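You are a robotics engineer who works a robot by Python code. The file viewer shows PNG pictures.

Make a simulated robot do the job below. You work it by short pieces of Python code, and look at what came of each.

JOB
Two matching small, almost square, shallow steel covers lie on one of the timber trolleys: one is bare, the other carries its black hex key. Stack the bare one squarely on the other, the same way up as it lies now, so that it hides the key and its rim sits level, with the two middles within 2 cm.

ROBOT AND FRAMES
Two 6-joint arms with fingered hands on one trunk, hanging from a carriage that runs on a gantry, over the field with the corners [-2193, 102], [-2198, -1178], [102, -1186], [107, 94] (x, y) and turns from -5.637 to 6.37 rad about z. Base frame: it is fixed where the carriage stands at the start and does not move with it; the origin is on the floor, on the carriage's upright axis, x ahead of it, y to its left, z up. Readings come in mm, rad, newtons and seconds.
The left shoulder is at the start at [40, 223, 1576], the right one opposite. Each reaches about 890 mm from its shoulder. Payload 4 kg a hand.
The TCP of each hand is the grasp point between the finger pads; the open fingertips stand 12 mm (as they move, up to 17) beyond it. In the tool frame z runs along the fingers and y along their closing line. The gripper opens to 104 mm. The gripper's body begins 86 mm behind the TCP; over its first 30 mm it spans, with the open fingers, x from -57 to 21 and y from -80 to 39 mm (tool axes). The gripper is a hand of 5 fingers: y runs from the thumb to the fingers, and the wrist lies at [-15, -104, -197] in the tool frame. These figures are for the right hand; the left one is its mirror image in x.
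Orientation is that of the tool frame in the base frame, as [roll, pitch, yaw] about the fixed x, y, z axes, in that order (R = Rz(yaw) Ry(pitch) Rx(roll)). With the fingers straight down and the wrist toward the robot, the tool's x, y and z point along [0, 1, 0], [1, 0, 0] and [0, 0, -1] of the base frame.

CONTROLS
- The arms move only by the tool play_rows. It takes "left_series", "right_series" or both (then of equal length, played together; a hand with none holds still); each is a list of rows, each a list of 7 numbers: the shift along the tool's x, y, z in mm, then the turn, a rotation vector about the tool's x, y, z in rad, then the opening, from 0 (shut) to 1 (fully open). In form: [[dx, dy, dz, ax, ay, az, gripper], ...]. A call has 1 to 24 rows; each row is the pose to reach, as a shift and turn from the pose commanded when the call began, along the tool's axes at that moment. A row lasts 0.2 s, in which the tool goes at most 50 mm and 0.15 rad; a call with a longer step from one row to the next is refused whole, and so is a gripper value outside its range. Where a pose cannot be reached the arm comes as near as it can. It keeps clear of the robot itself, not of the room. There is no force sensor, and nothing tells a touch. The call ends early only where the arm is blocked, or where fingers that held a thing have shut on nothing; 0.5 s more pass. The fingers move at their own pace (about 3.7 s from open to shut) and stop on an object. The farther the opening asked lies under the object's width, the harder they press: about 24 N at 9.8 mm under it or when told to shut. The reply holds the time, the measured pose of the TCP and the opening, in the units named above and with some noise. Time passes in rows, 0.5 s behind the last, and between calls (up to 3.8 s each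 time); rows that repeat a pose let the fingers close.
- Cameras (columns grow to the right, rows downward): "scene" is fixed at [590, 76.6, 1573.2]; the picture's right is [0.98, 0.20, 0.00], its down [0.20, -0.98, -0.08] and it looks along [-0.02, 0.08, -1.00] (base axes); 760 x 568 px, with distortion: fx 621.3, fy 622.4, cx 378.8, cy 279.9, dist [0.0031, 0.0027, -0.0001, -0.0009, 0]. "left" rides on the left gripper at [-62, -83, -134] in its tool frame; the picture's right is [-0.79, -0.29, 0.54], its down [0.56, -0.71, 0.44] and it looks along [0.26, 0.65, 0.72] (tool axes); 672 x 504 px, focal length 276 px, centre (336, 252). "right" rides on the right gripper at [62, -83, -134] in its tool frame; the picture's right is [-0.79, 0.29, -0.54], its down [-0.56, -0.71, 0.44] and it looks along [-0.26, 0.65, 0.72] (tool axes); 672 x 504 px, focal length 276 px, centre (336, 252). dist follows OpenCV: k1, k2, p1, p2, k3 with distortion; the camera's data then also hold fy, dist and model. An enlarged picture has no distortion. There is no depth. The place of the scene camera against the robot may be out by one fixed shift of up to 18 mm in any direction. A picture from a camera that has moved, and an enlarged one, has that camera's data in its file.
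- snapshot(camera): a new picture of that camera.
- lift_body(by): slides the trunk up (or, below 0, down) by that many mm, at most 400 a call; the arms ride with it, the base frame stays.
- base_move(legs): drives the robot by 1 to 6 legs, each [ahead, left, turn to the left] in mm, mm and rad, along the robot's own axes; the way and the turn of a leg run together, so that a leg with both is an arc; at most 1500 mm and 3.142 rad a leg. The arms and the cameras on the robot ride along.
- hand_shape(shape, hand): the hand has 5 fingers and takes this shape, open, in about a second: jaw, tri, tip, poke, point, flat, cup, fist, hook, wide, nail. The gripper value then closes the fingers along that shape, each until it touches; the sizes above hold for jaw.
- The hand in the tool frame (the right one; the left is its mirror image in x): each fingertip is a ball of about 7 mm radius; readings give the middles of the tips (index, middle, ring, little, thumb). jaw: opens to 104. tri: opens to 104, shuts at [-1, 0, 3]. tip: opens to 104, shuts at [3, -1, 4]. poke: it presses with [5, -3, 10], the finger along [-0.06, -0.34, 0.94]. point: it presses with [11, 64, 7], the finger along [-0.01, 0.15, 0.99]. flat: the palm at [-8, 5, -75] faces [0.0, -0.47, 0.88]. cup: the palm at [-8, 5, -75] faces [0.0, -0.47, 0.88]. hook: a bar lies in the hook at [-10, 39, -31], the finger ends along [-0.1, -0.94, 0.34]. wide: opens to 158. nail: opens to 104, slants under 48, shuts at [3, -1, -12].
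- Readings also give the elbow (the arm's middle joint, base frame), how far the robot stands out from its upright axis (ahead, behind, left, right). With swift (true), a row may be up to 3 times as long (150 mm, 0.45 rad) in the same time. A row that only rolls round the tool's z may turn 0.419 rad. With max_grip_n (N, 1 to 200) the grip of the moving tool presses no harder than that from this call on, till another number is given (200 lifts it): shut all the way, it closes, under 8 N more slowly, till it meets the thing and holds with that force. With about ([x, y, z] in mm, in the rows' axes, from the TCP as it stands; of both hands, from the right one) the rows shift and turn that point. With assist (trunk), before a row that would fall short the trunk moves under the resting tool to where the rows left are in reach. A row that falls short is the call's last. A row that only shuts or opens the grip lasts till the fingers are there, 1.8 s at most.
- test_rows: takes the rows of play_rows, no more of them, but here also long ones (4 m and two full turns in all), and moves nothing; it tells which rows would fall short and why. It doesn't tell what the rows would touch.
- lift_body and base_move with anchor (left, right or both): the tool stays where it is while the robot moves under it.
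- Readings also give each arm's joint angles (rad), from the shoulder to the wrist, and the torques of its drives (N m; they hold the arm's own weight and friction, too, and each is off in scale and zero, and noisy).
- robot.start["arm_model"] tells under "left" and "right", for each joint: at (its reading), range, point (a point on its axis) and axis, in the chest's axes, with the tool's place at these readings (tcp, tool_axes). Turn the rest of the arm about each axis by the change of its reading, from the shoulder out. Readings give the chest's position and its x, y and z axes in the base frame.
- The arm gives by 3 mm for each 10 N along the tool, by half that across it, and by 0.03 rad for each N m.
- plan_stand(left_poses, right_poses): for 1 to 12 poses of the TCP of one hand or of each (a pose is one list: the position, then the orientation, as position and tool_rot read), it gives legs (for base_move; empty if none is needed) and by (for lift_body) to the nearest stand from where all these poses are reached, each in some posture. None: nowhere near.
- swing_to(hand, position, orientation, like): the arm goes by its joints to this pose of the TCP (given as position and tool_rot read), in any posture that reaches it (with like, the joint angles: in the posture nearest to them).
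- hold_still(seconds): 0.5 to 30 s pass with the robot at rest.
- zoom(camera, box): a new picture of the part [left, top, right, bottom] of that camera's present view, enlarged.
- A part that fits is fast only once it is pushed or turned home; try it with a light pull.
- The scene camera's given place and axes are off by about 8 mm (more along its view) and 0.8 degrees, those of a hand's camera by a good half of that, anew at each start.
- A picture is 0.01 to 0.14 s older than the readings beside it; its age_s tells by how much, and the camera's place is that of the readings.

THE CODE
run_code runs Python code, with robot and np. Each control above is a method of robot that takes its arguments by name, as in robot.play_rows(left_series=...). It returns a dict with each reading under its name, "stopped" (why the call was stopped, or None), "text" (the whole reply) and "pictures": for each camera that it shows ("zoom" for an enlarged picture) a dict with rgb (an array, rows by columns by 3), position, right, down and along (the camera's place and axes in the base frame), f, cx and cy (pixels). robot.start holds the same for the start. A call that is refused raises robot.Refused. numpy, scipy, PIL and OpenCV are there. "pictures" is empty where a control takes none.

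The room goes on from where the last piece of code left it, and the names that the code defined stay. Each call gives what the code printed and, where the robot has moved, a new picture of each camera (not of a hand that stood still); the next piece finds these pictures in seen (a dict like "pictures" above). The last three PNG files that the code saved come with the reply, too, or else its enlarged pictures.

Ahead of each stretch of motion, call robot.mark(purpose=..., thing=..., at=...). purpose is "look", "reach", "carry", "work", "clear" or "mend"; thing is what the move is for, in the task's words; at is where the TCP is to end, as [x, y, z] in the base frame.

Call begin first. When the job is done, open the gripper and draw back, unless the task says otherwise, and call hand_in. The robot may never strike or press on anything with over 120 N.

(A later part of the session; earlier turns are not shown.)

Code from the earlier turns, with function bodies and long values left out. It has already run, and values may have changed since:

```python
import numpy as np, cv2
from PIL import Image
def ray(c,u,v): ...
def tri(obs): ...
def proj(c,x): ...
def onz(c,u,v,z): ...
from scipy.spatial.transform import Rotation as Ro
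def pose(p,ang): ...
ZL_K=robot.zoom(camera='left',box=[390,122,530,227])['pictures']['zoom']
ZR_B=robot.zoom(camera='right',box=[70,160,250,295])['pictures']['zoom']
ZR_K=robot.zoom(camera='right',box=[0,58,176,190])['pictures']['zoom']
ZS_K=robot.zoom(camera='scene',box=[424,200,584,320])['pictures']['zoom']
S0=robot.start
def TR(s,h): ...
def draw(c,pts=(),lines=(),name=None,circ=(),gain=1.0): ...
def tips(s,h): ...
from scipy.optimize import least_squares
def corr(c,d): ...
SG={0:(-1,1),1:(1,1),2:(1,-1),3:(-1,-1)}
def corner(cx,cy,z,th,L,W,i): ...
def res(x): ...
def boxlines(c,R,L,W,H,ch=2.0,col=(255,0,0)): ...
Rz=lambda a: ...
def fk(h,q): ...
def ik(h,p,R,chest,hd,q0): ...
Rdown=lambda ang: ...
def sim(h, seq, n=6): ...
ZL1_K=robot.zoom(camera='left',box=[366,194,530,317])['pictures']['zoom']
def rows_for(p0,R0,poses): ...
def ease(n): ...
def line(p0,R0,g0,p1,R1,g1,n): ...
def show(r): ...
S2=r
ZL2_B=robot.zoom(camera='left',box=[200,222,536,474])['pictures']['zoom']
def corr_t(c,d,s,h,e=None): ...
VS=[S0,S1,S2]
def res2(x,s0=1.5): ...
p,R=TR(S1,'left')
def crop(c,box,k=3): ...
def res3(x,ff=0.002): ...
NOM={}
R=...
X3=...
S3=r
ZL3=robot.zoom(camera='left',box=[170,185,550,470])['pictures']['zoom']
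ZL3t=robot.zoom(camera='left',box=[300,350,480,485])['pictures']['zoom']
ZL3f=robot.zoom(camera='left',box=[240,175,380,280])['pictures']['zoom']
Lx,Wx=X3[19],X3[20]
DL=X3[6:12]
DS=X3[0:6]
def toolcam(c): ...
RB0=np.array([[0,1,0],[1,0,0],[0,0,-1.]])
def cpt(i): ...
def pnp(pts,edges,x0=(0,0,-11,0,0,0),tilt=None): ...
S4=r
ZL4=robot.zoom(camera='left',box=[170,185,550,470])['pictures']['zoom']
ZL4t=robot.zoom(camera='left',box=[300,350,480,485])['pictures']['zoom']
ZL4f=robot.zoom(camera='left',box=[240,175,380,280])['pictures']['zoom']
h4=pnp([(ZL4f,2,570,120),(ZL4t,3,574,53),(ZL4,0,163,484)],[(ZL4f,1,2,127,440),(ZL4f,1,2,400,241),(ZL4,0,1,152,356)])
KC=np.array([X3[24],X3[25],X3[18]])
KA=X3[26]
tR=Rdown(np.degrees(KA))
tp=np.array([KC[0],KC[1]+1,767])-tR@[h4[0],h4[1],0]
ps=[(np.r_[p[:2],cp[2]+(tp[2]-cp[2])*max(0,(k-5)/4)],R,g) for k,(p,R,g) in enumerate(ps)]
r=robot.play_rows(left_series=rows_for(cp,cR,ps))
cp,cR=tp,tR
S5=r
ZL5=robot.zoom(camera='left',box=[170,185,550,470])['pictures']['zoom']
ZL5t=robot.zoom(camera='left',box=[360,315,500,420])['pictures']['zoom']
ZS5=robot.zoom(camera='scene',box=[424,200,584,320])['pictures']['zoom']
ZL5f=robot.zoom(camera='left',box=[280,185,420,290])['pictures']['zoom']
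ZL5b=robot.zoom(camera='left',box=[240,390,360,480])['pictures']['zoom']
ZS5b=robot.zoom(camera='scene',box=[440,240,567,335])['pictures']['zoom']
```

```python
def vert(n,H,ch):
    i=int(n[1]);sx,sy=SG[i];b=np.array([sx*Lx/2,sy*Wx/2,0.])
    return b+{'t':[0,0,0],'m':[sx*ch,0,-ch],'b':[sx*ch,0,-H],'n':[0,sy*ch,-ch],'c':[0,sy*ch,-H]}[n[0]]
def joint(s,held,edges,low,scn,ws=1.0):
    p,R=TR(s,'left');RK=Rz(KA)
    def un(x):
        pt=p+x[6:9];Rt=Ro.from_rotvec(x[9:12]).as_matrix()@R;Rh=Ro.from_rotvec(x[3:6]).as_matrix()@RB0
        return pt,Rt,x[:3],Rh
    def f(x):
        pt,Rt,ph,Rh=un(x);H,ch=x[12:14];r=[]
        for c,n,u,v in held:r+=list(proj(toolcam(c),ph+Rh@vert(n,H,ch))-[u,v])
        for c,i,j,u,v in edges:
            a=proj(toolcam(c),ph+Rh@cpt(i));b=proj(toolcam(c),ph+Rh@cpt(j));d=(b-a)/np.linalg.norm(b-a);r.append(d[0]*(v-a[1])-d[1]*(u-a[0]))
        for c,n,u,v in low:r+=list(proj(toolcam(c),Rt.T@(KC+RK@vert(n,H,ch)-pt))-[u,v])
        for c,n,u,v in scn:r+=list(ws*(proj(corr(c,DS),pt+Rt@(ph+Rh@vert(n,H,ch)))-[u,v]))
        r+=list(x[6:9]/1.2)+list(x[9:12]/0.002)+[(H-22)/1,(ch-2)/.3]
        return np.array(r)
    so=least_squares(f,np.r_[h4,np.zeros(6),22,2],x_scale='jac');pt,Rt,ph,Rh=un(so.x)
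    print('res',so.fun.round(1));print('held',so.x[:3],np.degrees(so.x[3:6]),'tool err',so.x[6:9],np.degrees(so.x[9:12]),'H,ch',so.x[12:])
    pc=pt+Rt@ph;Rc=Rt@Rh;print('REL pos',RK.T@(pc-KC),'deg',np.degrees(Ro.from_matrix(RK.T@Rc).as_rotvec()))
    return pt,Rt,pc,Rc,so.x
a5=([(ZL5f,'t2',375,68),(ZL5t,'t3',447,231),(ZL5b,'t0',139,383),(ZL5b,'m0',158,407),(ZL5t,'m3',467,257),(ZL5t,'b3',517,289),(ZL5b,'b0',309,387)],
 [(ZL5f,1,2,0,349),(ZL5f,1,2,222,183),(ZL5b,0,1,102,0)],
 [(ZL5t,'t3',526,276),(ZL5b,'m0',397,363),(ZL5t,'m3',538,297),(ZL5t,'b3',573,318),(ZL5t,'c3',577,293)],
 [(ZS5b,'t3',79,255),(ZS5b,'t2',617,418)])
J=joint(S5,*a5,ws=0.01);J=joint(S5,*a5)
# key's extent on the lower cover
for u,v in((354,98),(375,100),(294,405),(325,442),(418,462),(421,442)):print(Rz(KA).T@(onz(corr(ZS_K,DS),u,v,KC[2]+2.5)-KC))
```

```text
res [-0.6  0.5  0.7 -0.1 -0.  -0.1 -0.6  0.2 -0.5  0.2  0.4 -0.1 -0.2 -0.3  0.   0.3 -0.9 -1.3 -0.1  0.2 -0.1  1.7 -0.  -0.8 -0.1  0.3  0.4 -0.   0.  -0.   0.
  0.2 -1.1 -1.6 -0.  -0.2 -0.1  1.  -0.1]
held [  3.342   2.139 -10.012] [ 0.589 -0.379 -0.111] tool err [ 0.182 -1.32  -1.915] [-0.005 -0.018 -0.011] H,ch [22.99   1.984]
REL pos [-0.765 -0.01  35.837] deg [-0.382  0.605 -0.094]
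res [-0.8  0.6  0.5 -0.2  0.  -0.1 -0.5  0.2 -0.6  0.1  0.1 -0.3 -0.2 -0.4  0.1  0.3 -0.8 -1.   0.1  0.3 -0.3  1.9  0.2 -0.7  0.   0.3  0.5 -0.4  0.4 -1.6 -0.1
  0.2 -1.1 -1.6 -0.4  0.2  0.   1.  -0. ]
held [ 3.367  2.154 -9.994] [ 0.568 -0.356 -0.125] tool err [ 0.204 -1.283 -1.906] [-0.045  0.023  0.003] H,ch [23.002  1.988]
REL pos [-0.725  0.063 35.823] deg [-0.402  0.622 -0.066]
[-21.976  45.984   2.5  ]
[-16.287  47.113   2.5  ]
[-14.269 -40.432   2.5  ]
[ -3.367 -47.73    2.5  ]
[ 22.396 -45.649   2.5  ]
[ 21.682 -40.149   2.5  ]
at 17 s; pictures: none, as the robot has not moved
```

```python
def to_cover(J,dz):
    pt,Rt,pc,Rc,x=J;Rh=Rt.T@Rc;ph=Rt.T@(pc-pt)
    Rn=Rz(KA)@Rh.T;pn=KC+[0,0,dz]-Rn@ph
    return cp+cR@(Rt.T@(pn-pt)),cR@(Rt.T@Rn)
tp,tR=to_cover(J,25.5);print(tp-cp)
r=robot.play_rows(left_series=rows_for(cp,cR,line(cp,cR,.7,tp,tR,.7,4)));cp,cR=tp,tR;show(r);S6=r
def four():
    return [robot.zoom(camera=c,box=b)['pictures']['zoom'] for c,b in(('left',[280,185,420,290]),('left',[360,315,500,420]),('left',[240,390,360,480]),('scene',[440,240,567,335]))]
F6,T6,B6,C6=four()
Image.fromarray(np.hstack([draw(F6,gain=1.4),draw(T6,gain=1.9)])).save('a.png');draw(B6,name='b.png',gain=2.1);draw(C6,name='c.png',gain=2);
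```

```text
[  0.845  -0.057 -10.369]
stopped None
clock 18.0
left_position [718.5, 195.0, 761.8]
left_tool_rot [3.132, -0.007, 1.488]
left_width 122.1
left_fingertips [[-12.9, 67.8, -2.8], [10.3, 66.1, -2.0], [31.9, 66.2, -3.8], [55.8, 59.1, -22.0], [-1.4, -64.0, -1.9]]
left_joint angles [0.428, 0.028, 0.0, 1.084, 0.094, -0.857, -0.124]
left_joint torques [15.15, 0.44, 0.48, 6.8, -0.64, 0.71, -0.01]
chest position [97.5, -82.9, 1311.7]
right_position [693.1, -191.8, 643.5]
at 18 s; pictures: scene, left, a.png, b.png, c.png
```

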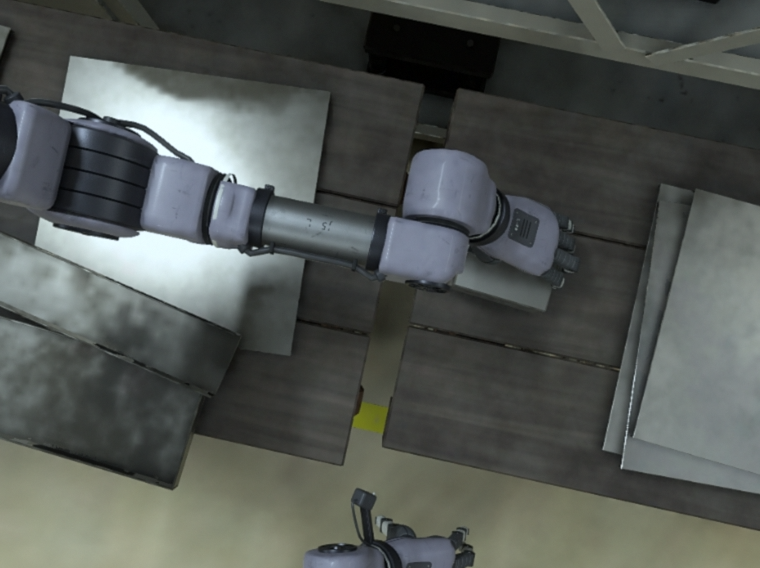

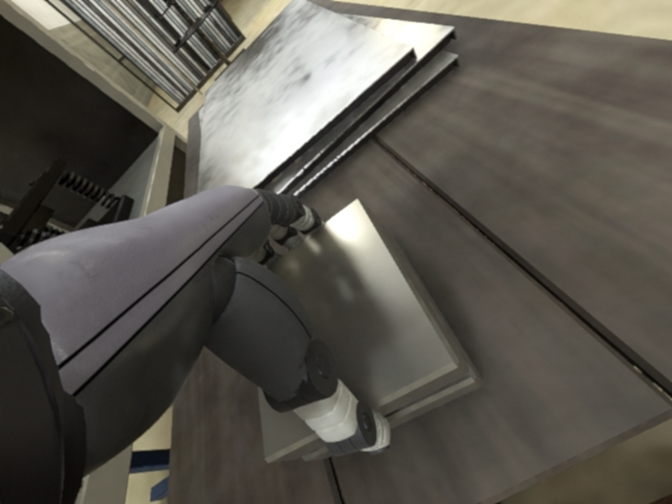

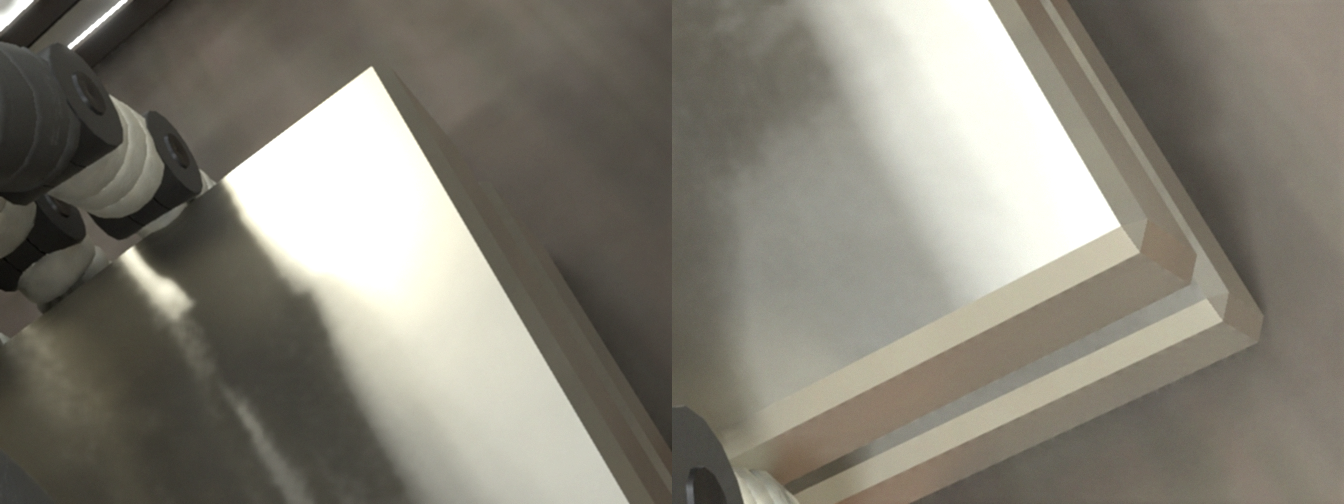

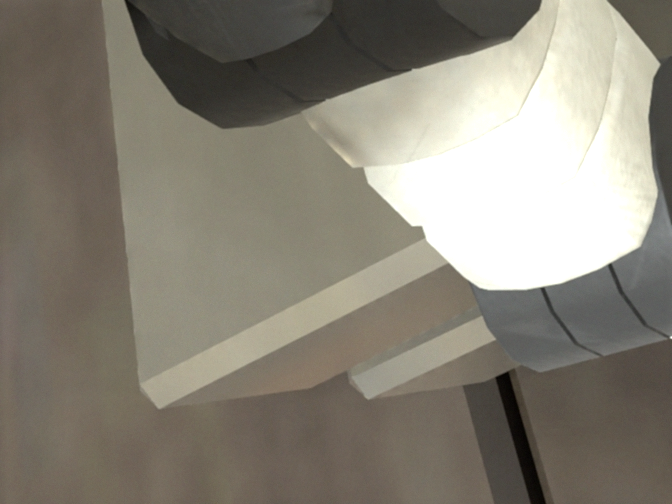

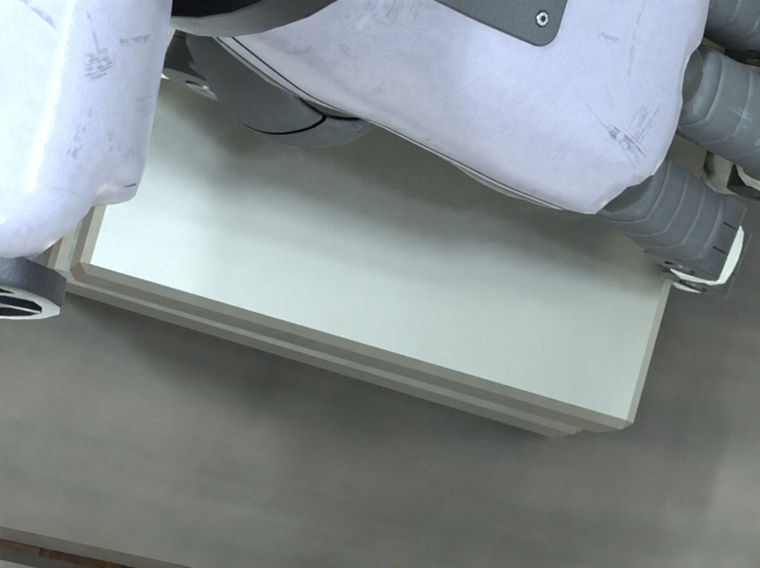

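```python
a6=([(F6,'t2',373,66),(T6,'t3',448,226),(B6,'t0',140,384),(B6,'m0',160,408),(T6,'m3',468,252),(T6,'b3',518,283),(B6,'b0',311,387)],
 [(F6,1,2,0,348),(F6,1,2,220,182),(B6,0,1,102,0)],
 [(T6,'t3',535,297),(B6,'m0',367,399),(B6,'t0',351,376),(T6,'m3',550,320),(T6,'b3',587,342),(T6,'c3',591,315)],
 [(C6,'t3',90,263),(C6,'t2',627,421)])
J=joint(S6,*a6,ws=0.01);J=joint(S6,*a6)
for s,c in((S3,ZL3),(S4,ZL4),(S5,ZL5),(S6,F6)):
    M=np.c_[c['right'],c['down'],c['along']]@np.c_[NOM['left']['right'],NOM['left']['down'],NOM['left']['along']].T
    print(s['left_position'],c['position']-M@NOM['left']['position'],np.array(s['chest axes']).T@fk('left',s['left_joint angles'])[0]+s['chest position'],c['age_s'])
```

```text
res [-1.   0.7  0.6 -0.6  0.5 -0.5 -0.7  0.  -0.3 -0.   0.4  1.1 -0.4  0.2  0.4  0.5 -1.  -0.4  0.5  0.1 -0.8 -0.1  0.6  0.6  0.2 -0.8 -0.7  0.7  0.1 -0.   0.
 -0.  -0.  -0.6 -1.3 -1.5 -0.2 -0.4 -0.5  1.   0. ]
held [  3.248   2.221 -10.237] [ 0.556 -0.416 -0.339] tool err [-0.761 -1.514 -1.806] [-0.02  -0.046 -0.055] H,ch [22.985  2.007]
REL pos [ 1.999  0.492 29.616] deg [-0.033 -0.042  0.489]
res [-1.   0.6  0.5 -0.8  0.4 -0.7 -0.7 -0.1 -0.3 -0.2  0.5  0.9 -0.4  0.1  0.5  0.6 -1.  -0.5  0.8  0.3 -0.6  0.1  0.9  0.6  0.5 -0.9 -0.6  0.6  0.3 -0.2  0.3
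 -2.3 -2.  -0.6 -1.3 -1.5 -0.2 -0.1 -0.5  1.   0. ]
held [  3.239   2.233 -10.25 ] [ 0.558 -0.419 -0.339] tool err [-0.736 -1.542 -1.785] [-0.021 -0.009 -0.059] H,ch [22.989  2.01 ]
REL pos [ 2.045  0.457 29.648] deg [-0.04  -0.003  0.485]
[684.4, 40.6, 730.3] [685.321  40.733 732.776] [686.077  40.181 731.737] 0.035
[684.0, 40.9, 778.1] [683.491  40.855 778.115] [684.746  40.327 778.402] 0.029
[714.7, 194.4, 768.4] [715.12  192.535 767.314] [715.748 192.754 768.105] 0.035
[718.5, 195.0, 761.8] [717.9   193.089 761.059] [719.665 192.479 762.736] 0.03
at 18 s; pictures: none, as the robot has not moved
```

```python
G6=robot.zoom(camera='left',box=[560,350,672,434])['pictures']['zoom']
GS=robot.zoom(camera='scene',box=[350,280,477,375])['pictures']['zoom']
G3=crop(ZL3t,[330,400,490,504],4);G4=crop(ZL4t,[400,380,560,504],4);GR=crop(ZR_B,[0,280,160,400],4)
draw(G6,name='a.png',gain=2.4);draw(GS,name='b.png',gain=2.6)
Image.fromarray(np.hstack([draw(G3,gain=2.4)[:416],draw(G4,gain=2.4)[:416],draw(GR,gain=3)[:416]])).save('c.png')
```

```text
at 18 s; pictures: a.png, b.png, c.png
```

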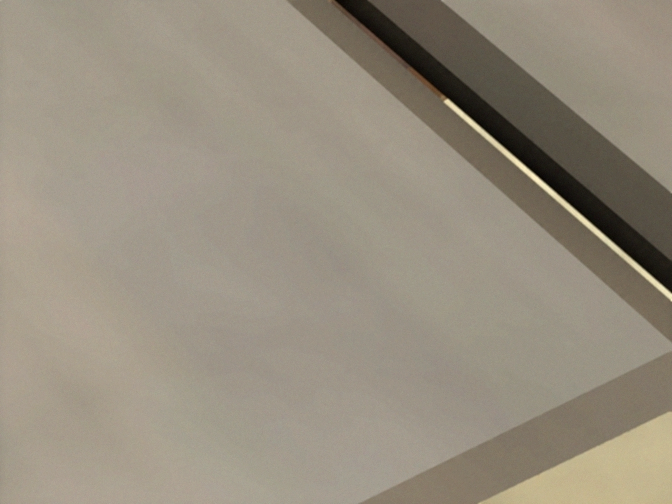

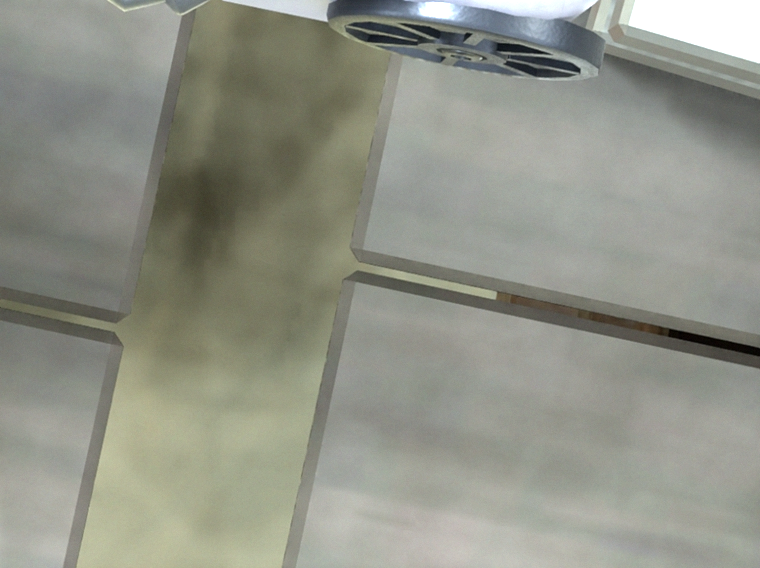

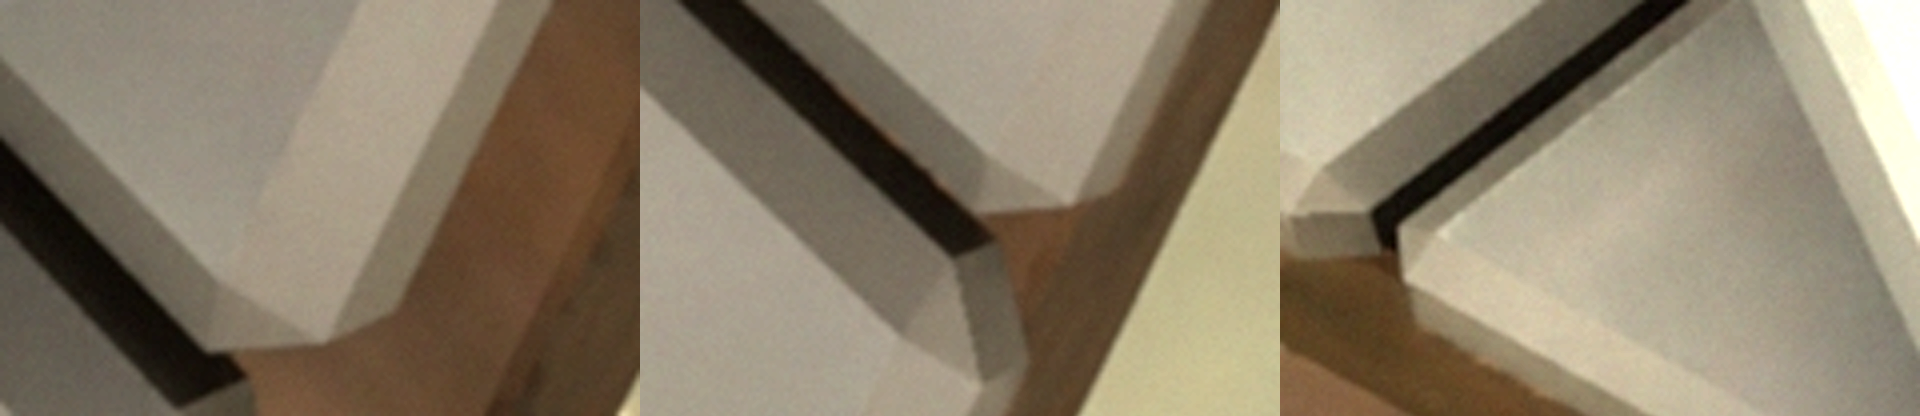

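```python
def worldcam(c,pt,Rt):
    t=toolcam(c);o=dict(t);o['position']=pt+Rt@t['position']
    for k in('right','down','along'):o[k]=Rt@t[k]
    return o
E3=X3[27:57].reshape(-1,6)
cR0=lambda c:corr_t(c,X3[12:18],S0,'right',E3[3]);cL=lambda c,i:corr_t(c,DL,VS[i],'left',E3[i]);cS=lambda c:corr(c,DS)
print('top',KC[2])
print(tri([(cR0(GR),167,239),(cS(GS),354,281)]))
print(tri([(cR0(GR),43,166),(cS(GS),362,250),(worldcam(G6,J[0],J[1]),675,345)]))
print(tri([(cR0(GR),43,166),(worldcam(G6,J[0],J[1]),675,345)]))
print('5 mark',tri([(cS(ZS_K),333,266),(cL(ZL_K,0),321,238),(cR0(ZR_K),155,212),(cL(ZL1_K,1),305,252)]))
```

```text
top 740.6592518548972
(array([614.872,  84.375, 714.926]), [0.2, 0.2])
(array([615.207,  91.906, 715.659]), [0.3, 0.3, 0.3])
(array([615.298,  92.087, 715.572]), [0.3, 0.3])
5 mark (array([702.944, 196.572, 746.267]), [0.2, 0.1, 0.1, 0.1])
at 18 s; pictures: none, as the robot has not moved
```

```python
off=Rz(KA)@[-5,-2,0];tR=Rz(np.radians(-0.3))@cR
base=cp.copy()
ps=[(np.r_[base[:2],761.5],cR,.7),(np.r_[base[:2]+.1*off[:2],764.5],cR,.7),(np.r_[base[:2]+.7*off[:2],765],tR,.7),(np.r_[base[:2]+off[:2],764],tR,.7),(np.r_[base[:2]+off[:2],761.5],tR,.7),(np.r_[base[:2]+off[:2],759.6],tR,.7)]
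robot.mark(purpose='carry',thing='the bare steel cover',at=[round(float(v)) for v in ps[-1][0]])
r=robot.play_rows(left_series=rows_for(cp,cR,ps));cp,cR=ps[-1][0],tR;show(r);S7=r;print(cp)
F7,T7,B7,C7=four()
Image.fromarray(np.hstack([draw(F7,gain=1.4),draw(T7,gain=1.9)])).save('a.png');draw(B7,name='b.png',gain=2.1);draw(C7,name='c.png',gain=2);
```

```text
stopped None
clock 19.7
left_position [713.8, 191.3, 761.6]
left_tool_rot [3.132, -0.006, 1.486]
left_width 121.8
left_fingertips [[-12.9, 67.8, -2.8], [10.3, 66.1, -2.0], [31.9, 66.2, -3.8], [55.8, 59.1, -22.0], [0.0, -63.6, -2.4]]
left_joint angles [0.412, 0.026, 0.0, 1.108, 0.093, -0.866, -0.122]
left_joint torques [16.36, 0.47, 0.31, 7.53, -0.78, 0.65, 0.09]
chest position [97.6, -83.1, 1311.6]
right_position [693.3, -192.1, 643.6]
[711.538 192.388 759.6  ]
at 20 s; pictures: scene, left, a.png, b.png, c.png
```

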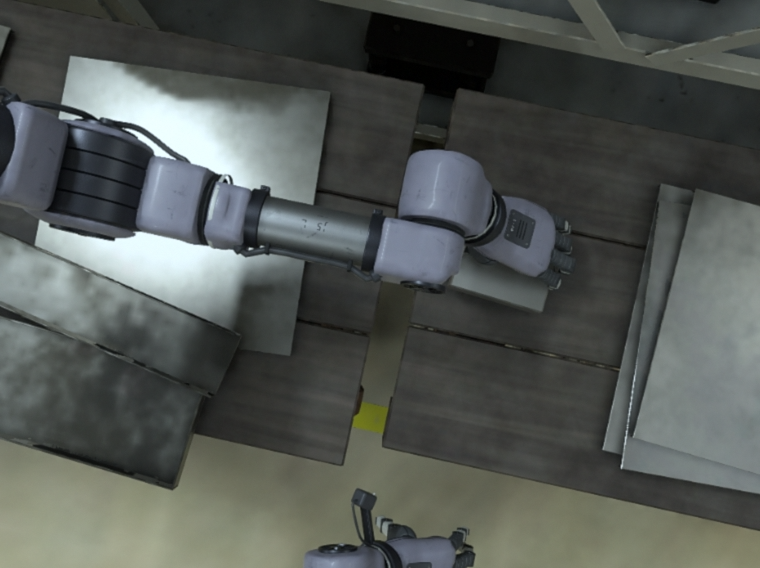

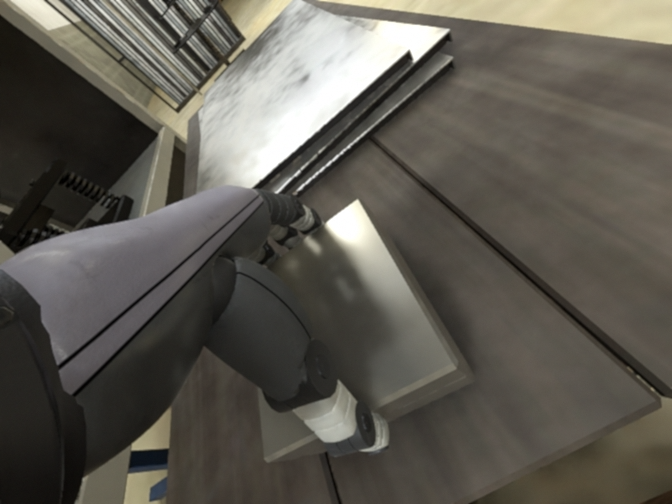

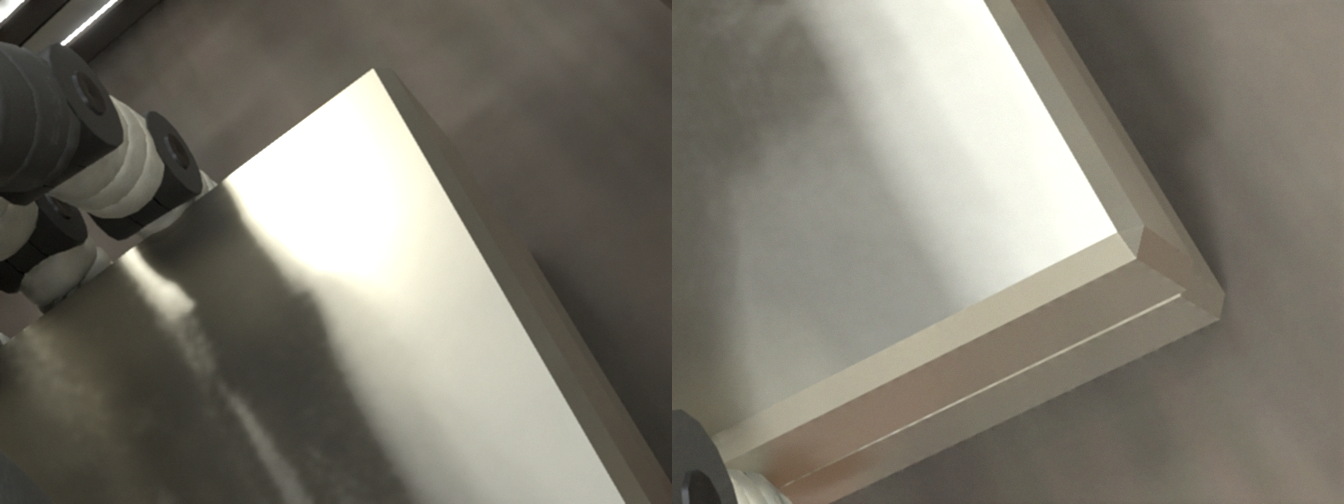

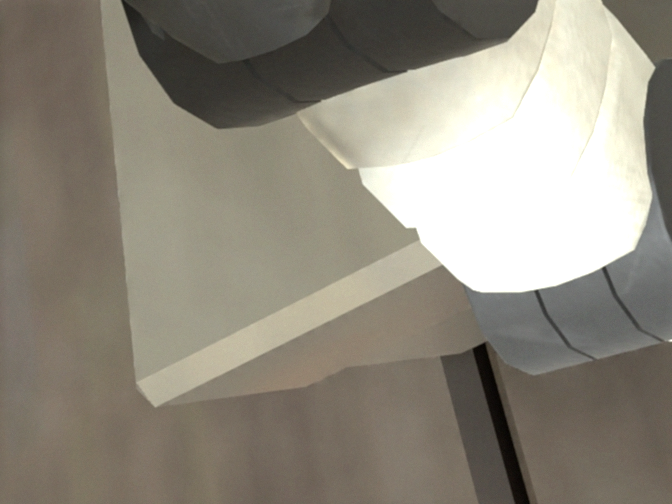

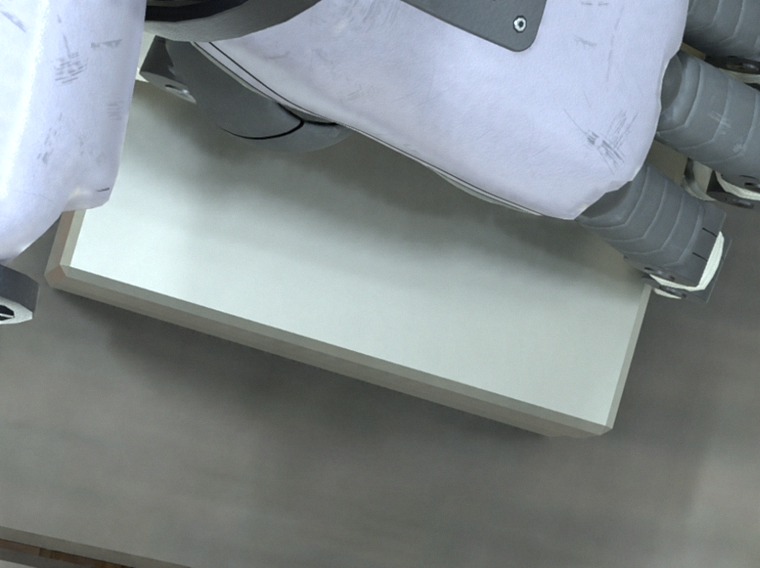

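```python
a7=([(F7,'t2',374,68),(T7,'t3',445,232),(B7,'t0',136,382),(B7,'m0',155,406),(T7,'m3',465,257),(B7,'b0',308,386)],
 [(F7,1,2,0,348),(F7,1,2,221,182),(B7,0,1,101,0)],
 [(T7,'m3',510,296),(T7,'b3',549,318),(T7,'c3',552,292)],
 [(C7,'t3',69,266),(C7,'t2',606,426)])
J=joint(S7,*a7)
```

```text
res [-0.2 -0.2  0.4 -1.   0.4 -0.2  0.   0.3 -0.6  0.6 -0.5 -0.1  0.2 -0.2 -0.2 -0.3 -0.5 -1.   0.1  1.4  1.   0.3 -0.1 -1.4 -0.4 -0.1 -0.1  0.8  0.1  0.6 -0.1
  1.1  0. ]
held [  3.415   2.216 -10.173] [ 0.621 -0.419 -0.046] tool err [-0.067 -0.081  0.913] [ 0.011  0.071 -0.012] H,ch [23.131  2.   ]
REL pos [-1.776 -1.942 32.066] deg [-0.071  0.143  0.125]
at 20 s; pictures: none, as the robot has not moved
```

```python
G7=robot.zoom(camera='left',box=[560,350,672,434])['pictures']['zoom']
draw(G7,name='a.png',gain=2.4)
J5=joint(S5,*a5);J6=joint(S6,*a6)
from scipy.ndimage import map_coordinates,gaussian_filter
def gray(c):
    g=c['rgb'].astype(float).mean(2);g=np.log(g+8);return gaussian_filter(g,1.0)-gaussian_filter(g,5)
def track(ca,Ja,cb,p0,R0,polys):
    A=gray(ca);Bm=gray(cb);wa=worldcam(ca,Ja[0],Ja[1]);Pw=[];va=[]
    for poly,z in polys:
        m=np.zeros(A.shape,np.uint8);cv2.fillPoly(m,[np.array(poly,np.int32)],1)
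        gy,gx=np.gradient(A);vv,uu=np.nonzero((m>0)&(np.hypot(gx,gy)>.012))
        Pw+=[onz(wa,u,v,z) for u,v in zip(uu,vv)];va+=list(A[vv,uu])
    Pw=np.array(Pw);va=np.array(va)
    def f(x):
        w=worldcam(cb,p0+x[:3],Ro.from_rotvec(x[3:]/300).as_matrix()@R0);d=Pw-w['position'];zz=d@w['along']
        u=w['cx']+w['f']*(d@w['right'])/zz;v=w['cy']+w['f']*(d@w['down'])/zz
        return map_coordinates(Bm,[v,u],order=3,mode='nearest')-va
    s=least_squares(f,np.full(6,.01),loss='soft_l1',f_scale=.03,diff_step=None)
    return p0+s.x[:3],Ro.from_rotvec(s.x[3:]/300).as_matrix()@R0,s.cost,len(va)
polys=[([(385,140),(655,375),(655,420),(490,492),(475,478),(630,395),(375,155)],715),([(168,400),(190,400),(185,490),(160,490)],715),([(325,465),(345,465),(352,495),(330,495)],714),([(310,170),(440,30),(465,30),(465,75),(325,185)],735),([(470,25),(660,45),(660,65),(470,42)],715)]
p6,R6=J6[:2]
for nm,s,p0 in(('S5',S5,J5[0]),('S7',S7,p6+[-4.2,-1.7,0]),('S7',S7,p6+[-4.2,-1.7,2])):
    p,R,c,n=track(S6['pictures']['left'],J6,s['pictures']['left'],p0,TR(s,'left')[1],polys)
    print(nm,p-p6,np.degrees(Ro.from_matrix(R@R6.T).as_rotvec()),c,n)
print('S5 by covers',J5[0]-p6,np.degrees(Ro.from_matrix(J5[1]@R6.T).as_rotvec()))
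print('REL7',Rz(KA).T@(p+R@J[4][:3]-KC))
```

```text
res [-0.8  0.6  0.5 -0.2  0.  -0.1 -0.5  0.2 -0.6  0.1  0.1 -0.3 -0.2 -0.4  0.1  0.3 -0.8 -1.   0.1  0.3 -0.3  1.9  0.2 -0.7  0.   0.3  0.5 -0.4  0.4 -1.6 -0.1
  0.2 -1.1 -1.6 -0.4  0.2  0.   1.  -0. ]
held [ 3.367  2.154 -9.994] [ 0.568 -0.356 -0.125] tool err [ 0.204 -1.283 -1.906] [-0.045  0.023  0.003] H,ch [23.002  1.988]
REL pos [-0.725  0.063 35.823] deg [-0.402  0.622 -0.066]
res [-1.   0.6  0.5 -0.8  0.4 -0.7 -0.7 -0.1 -0.3 -0.2  0.5  0.9 -0.4  0.1  0.5  0.6 -1.  -0.5  0.8  0.3 -0.6  0.1  0.9  0.6  0.5 -0.9 -0.6  0.6  0.3 -0.2  0.3
 -2.3 -2.  -0.6 -1.3 -1.5 -0.2 -0.1 -0.5  1.   0. ]
held [  3.239   2.233 -10.25 ] [ 0.558 -0.419 -0.339] tool err [-0.736 -1.542 -1.785] [-0.021 -0.009 -0.059] H,ch [22.989  2.01 ]
REL pos [ 2.045  0.457 29.648] deg [-0.04  -0.003  0.485]
Traceback (most recent call last):
  File "code29", line 24, in <module>
    p,R,c,n=track(S6['pictures']['left'],J6,s['pictures']['left'],p0,TR(s,'left')[1],polys)
                  ~~~~~~~~~~~~~~^^^^^^^^
KeyError: 'left'
at 20 s; pictures: a.png
```

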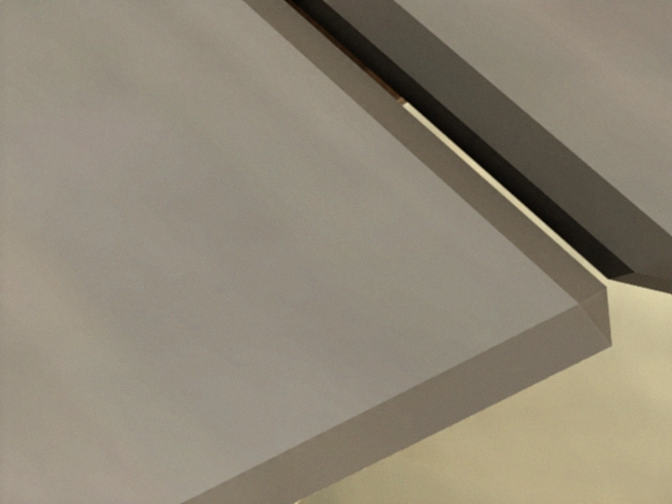

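```python
PK=Rz(KA).T@(onz(worldcam(G6,*J6[:2]),675,345,715.6)-KC)
_vert=vert
def vert(n,H,ch): return PK if n=='P' else _vert(n,H,ch)
J7=joint(S7,a7[0],a7[1],a7[2]+[(G7,'P',578,304)],a7[3])
w=worldcam(B7,*J7[:2]);print(proj(w,KC+Rz(KA)@vert('m0',23,2)),proj(w,KC+Rz(KA)@vert('b0',23,2)))
```

```text
res [-0.1 -0.5  0.5 -0.8  0.5 -0.  -0.   0.3 -0.6  0.5 -0.7 -0.1  0.1 -0.1 -0.4 -0.6 -0.4 -0.7  0.5  1.7  1.4 -0.2 -0.4  0.9  0.2 -1.7 -1.   0.2  0.1 -0.7  0.3
  0.2  0.4  1.1 -0.1]
held [  3.388   2.19  -10.208] [ 0.64  -0.472 -0.033] tool err [ 0.223  0.134 -0.871] [0.033 0.027 0.051] H,ch [23.059  1.982]
REL pos [-1.543 -1.732 30.319] deg [-0.098  0.12   0.175]
[347.778 364.992] [463.224 350.453]
at 20 s; pictures: none, as the robot has not moved
```

```python
robot.mark(purpose='clear',thing='the stacked steel covers',at=[590,280,900])
r=robot.play_rows(left_series=[[0,0,0,0,0,0,0.93]]*2);show(r);S8=r
F8,T8,B8,C8=four()
Image.fromarray(np.hstack([draw(F8,gain=1.4),draw(T8,gain=1.9)])).save('a.png');draw(B8,name='b.png',gain=2.1);draw(C8,name='c.png',gain=2);
```

```text
stopped None
clock 21.8
left_position [712.5, 192.6, 760.4]
left_tool_rot [3.132, -0.006, 1.486]
left_width 147.5
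left_fingertips [[-13.2, 80.5, -12.1], [10.4, 80.0, -11.9], [33.2, 79.5, -15.3], [59.7, 74.0, -33.9], [1.1, -81.3, -11.2]]
left_joint angles [0.408, 0.026, 0.0, 1.107, 0.093, -0.862, -0.122]
left_joint torques [16.65, 1.64, 0.24, 7.94, -0.81, 0.84, 0.06]
chest position [97.5, -83.1, 1311.6]
right_position [693.2, -192.2, 643.5]
at 22 s; pictures: scene, left, a.png, b.png, c.png
```

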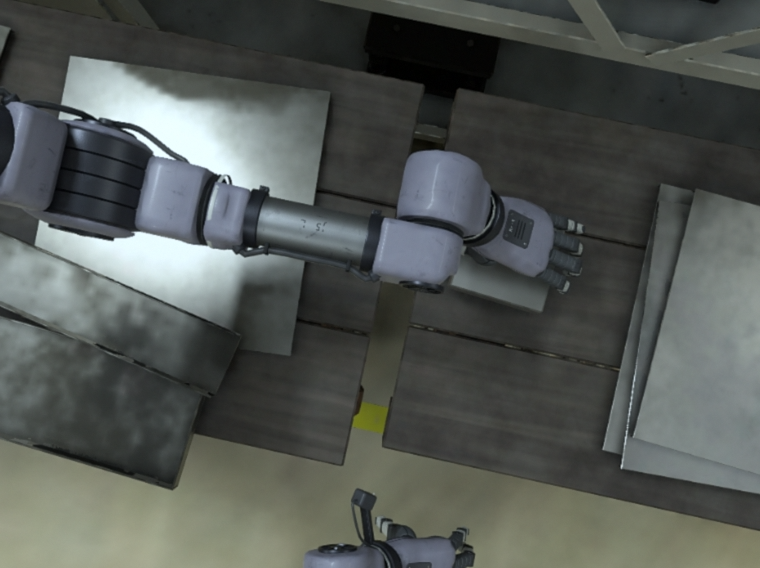

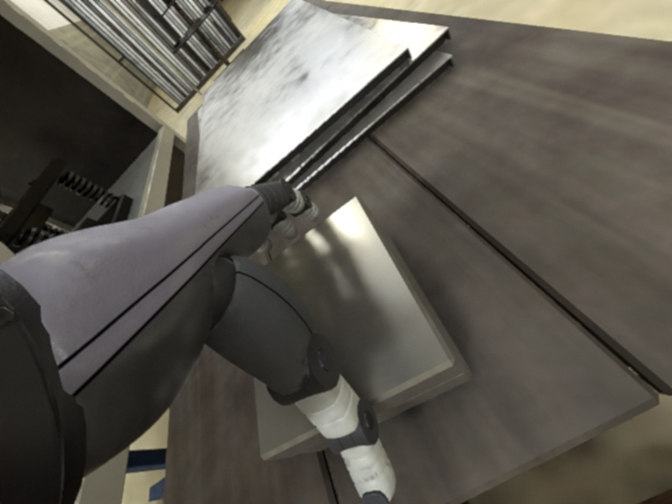

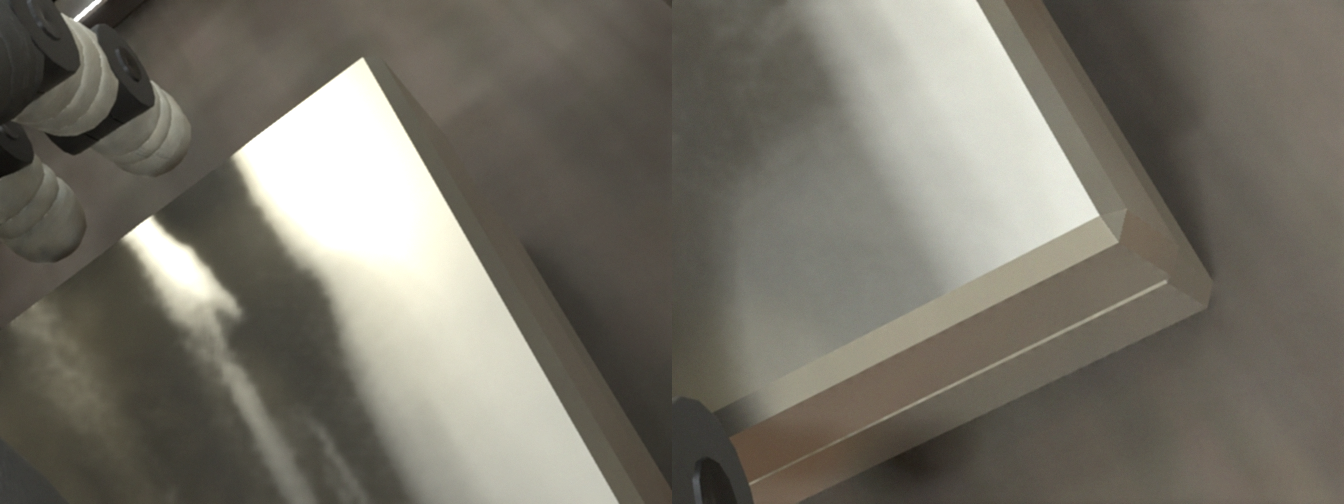

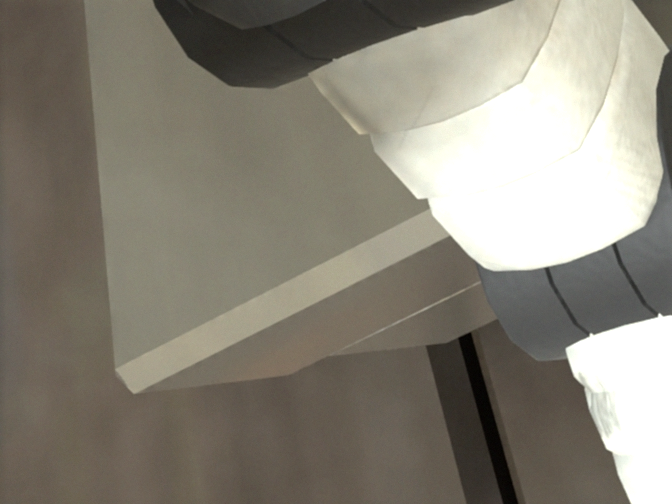

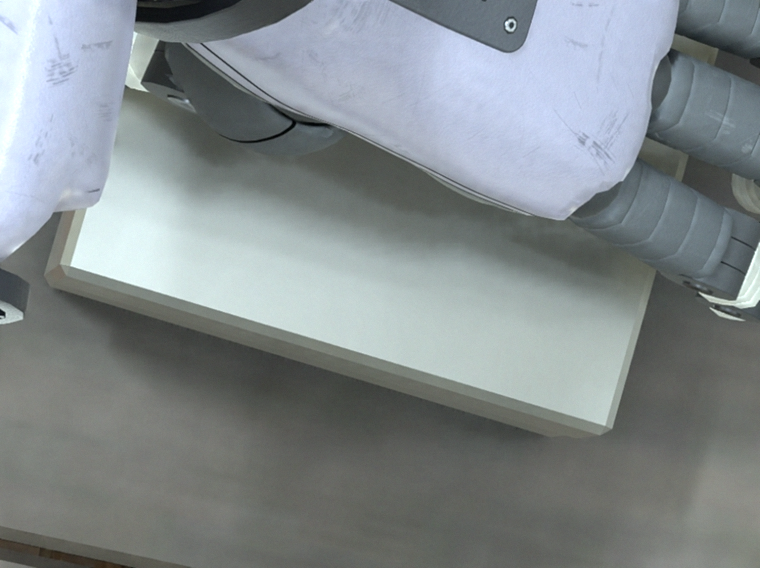

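```python
P0,P1,P2,P3=cp,cp+[0,0,100],cp+[0,0,135],np.array([580.,280,905])
ps=[((1-s)**3*P0+3*s*(1-s)**2*P1+3*s*s*(1-s)*P2+s**3*P3,cR,.93) for s in ease(10)]
print([ (p-cp).round() for p,_,_ in ps])
robot.mark(purpose='clear',thing='the stacked steel covers',at=[580,280,905])
r=robot.play_rows(left_series=rows_for(cp,cR,ps));cp=P3;show(r);S9=r
L9=robot.zoom(camera='left',box=[360,160,560,310])['pictures']['zoom']
C9=robot.zoom(camera='scene',box=[424,200,584,320])['pictures']['zoom']
draw(L9,name='a.png',gain=1.7);draw(C9,name='b.png',gain=1.5);
```

```text
[array([-0.,  0.,  8.]), array([-0.,  0., 29.]), array([-1.,  1., 56.]), array([-6.,  4., 83.]), array([-16.,  11., 106.]), array([-36.,  24., 124.]), array([-63.,  42., 135.]), array([-95.,  63., 141.]), array([-121.,   80.,  144.]), array([-132.,   88.,  145.])]
stopped None
clock 24.3
left_position [580.6, 278.5, 904.8]
left_tool_rot [3.13, -0.006, 1.486]
left_width 147.1
left_fingertips [[-13.2, 80.5, -12.1], [10.4, 80.0, -11.9], [33.2, 79.5, -15.3], [59.7, 74.0, -33.9], [1.1, -81.3, -11.2]]
left_joint angles [0.019, 0.429, 0.0, 2.002, 0.398, -1.326, 0.101]
left_joint torques [10.42, 7.58, 0.13, 7.01, -0.74, 0.66, 0.06]
chest position [97.5, -83.2, 1311.6]
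right_position [693.3, -192.3, 643.6]
at 24 s; pictures: scene, left, a.png, b.png
```

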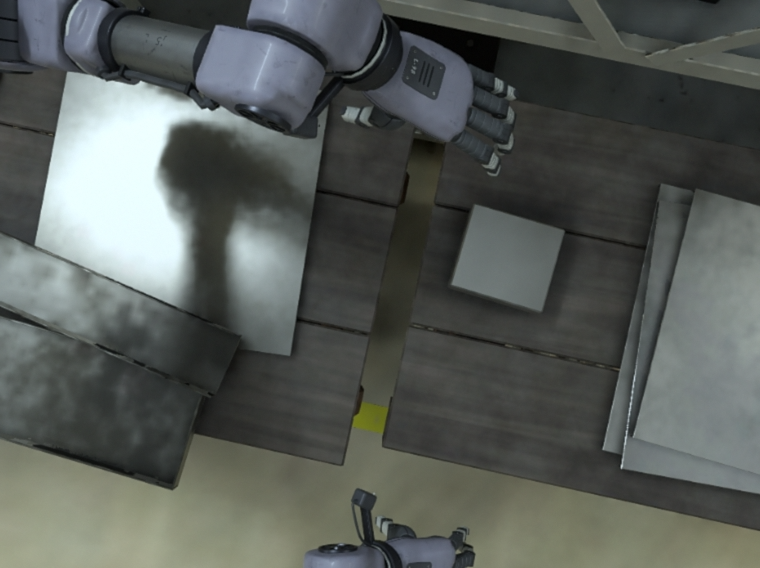

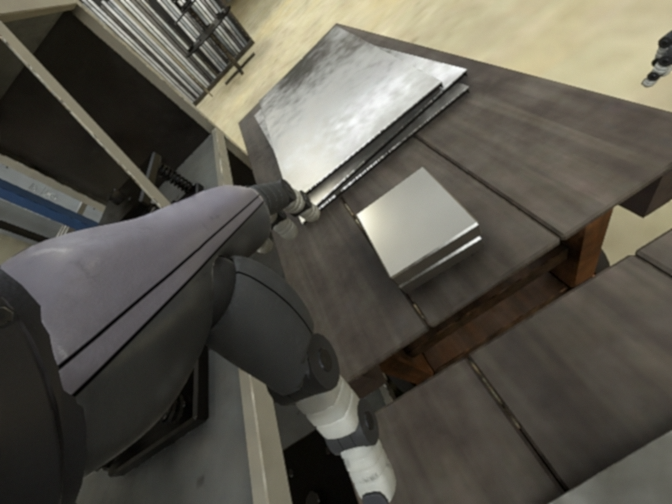

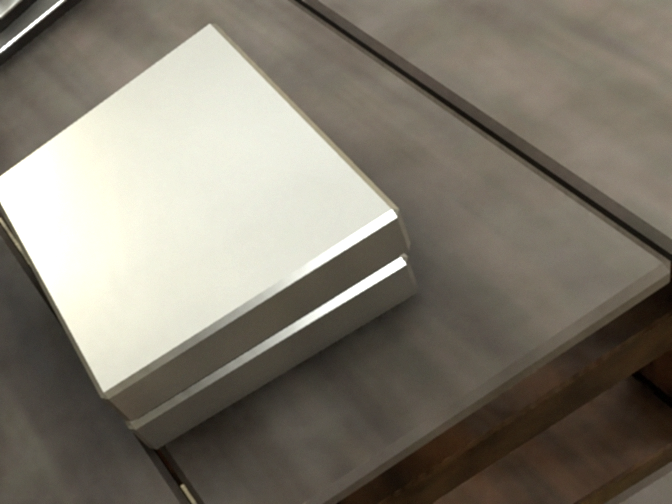

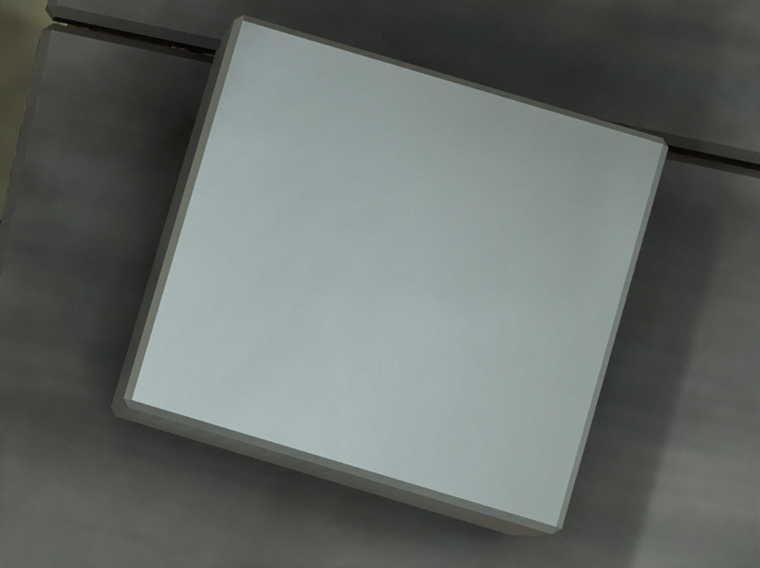

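```python
p,R=TR(S9,'left');h4=np.r_[R.T@(KC+[0,0,30]-p),0,0,0]
J9=joint(S9,[(L9,'t2',210,24),(L9,'t3',391,209),(L9,'t0',103,391)],[(L9,1,2,0,176),(L9,0,1,0,202)],
 [(L9,'t3',401,257),(L9,'m3',406,264),(L9,'m0',131,429),(L9,'b0',156,448),(L9,'b3',416,293),(L9,'P',661,263)],
 [(C9,'t0',244,21),(C9,'t1',663,144),(C9,'t2',557,527),(C9,'t3',131,400)])
```

```text
res [-0.3 -0.4 -0.   0.2 -0.6  0.2  0.3 -0.5 -0.6  0.4 -1.3 -0.2  3.5 -0.1 -0.5  0.5 -0.9 -0.3  0.8  0.  -0.7  0.3  0.   0.3 -1.2 -0.6  1.5  0.3  0.1 -0.1 -0.8
 -0.5 -0.1  0.5  0.8 -0.5]
held [-72.758 140.926 134.549] [ 0.901 -0.099 -0.003] tool err [ 0.111 -0.109 -0.93 ] [-0.06  -0.007  0.06 ] H,ch [22.839  1.837]
REL pos [-1.256 -1.648 29.973] deg [0.185 0.226 0.156]
at 24 s; pictures: none, as the robot has not moved
```

Request:
hand_in()

```text
Handed in.
```

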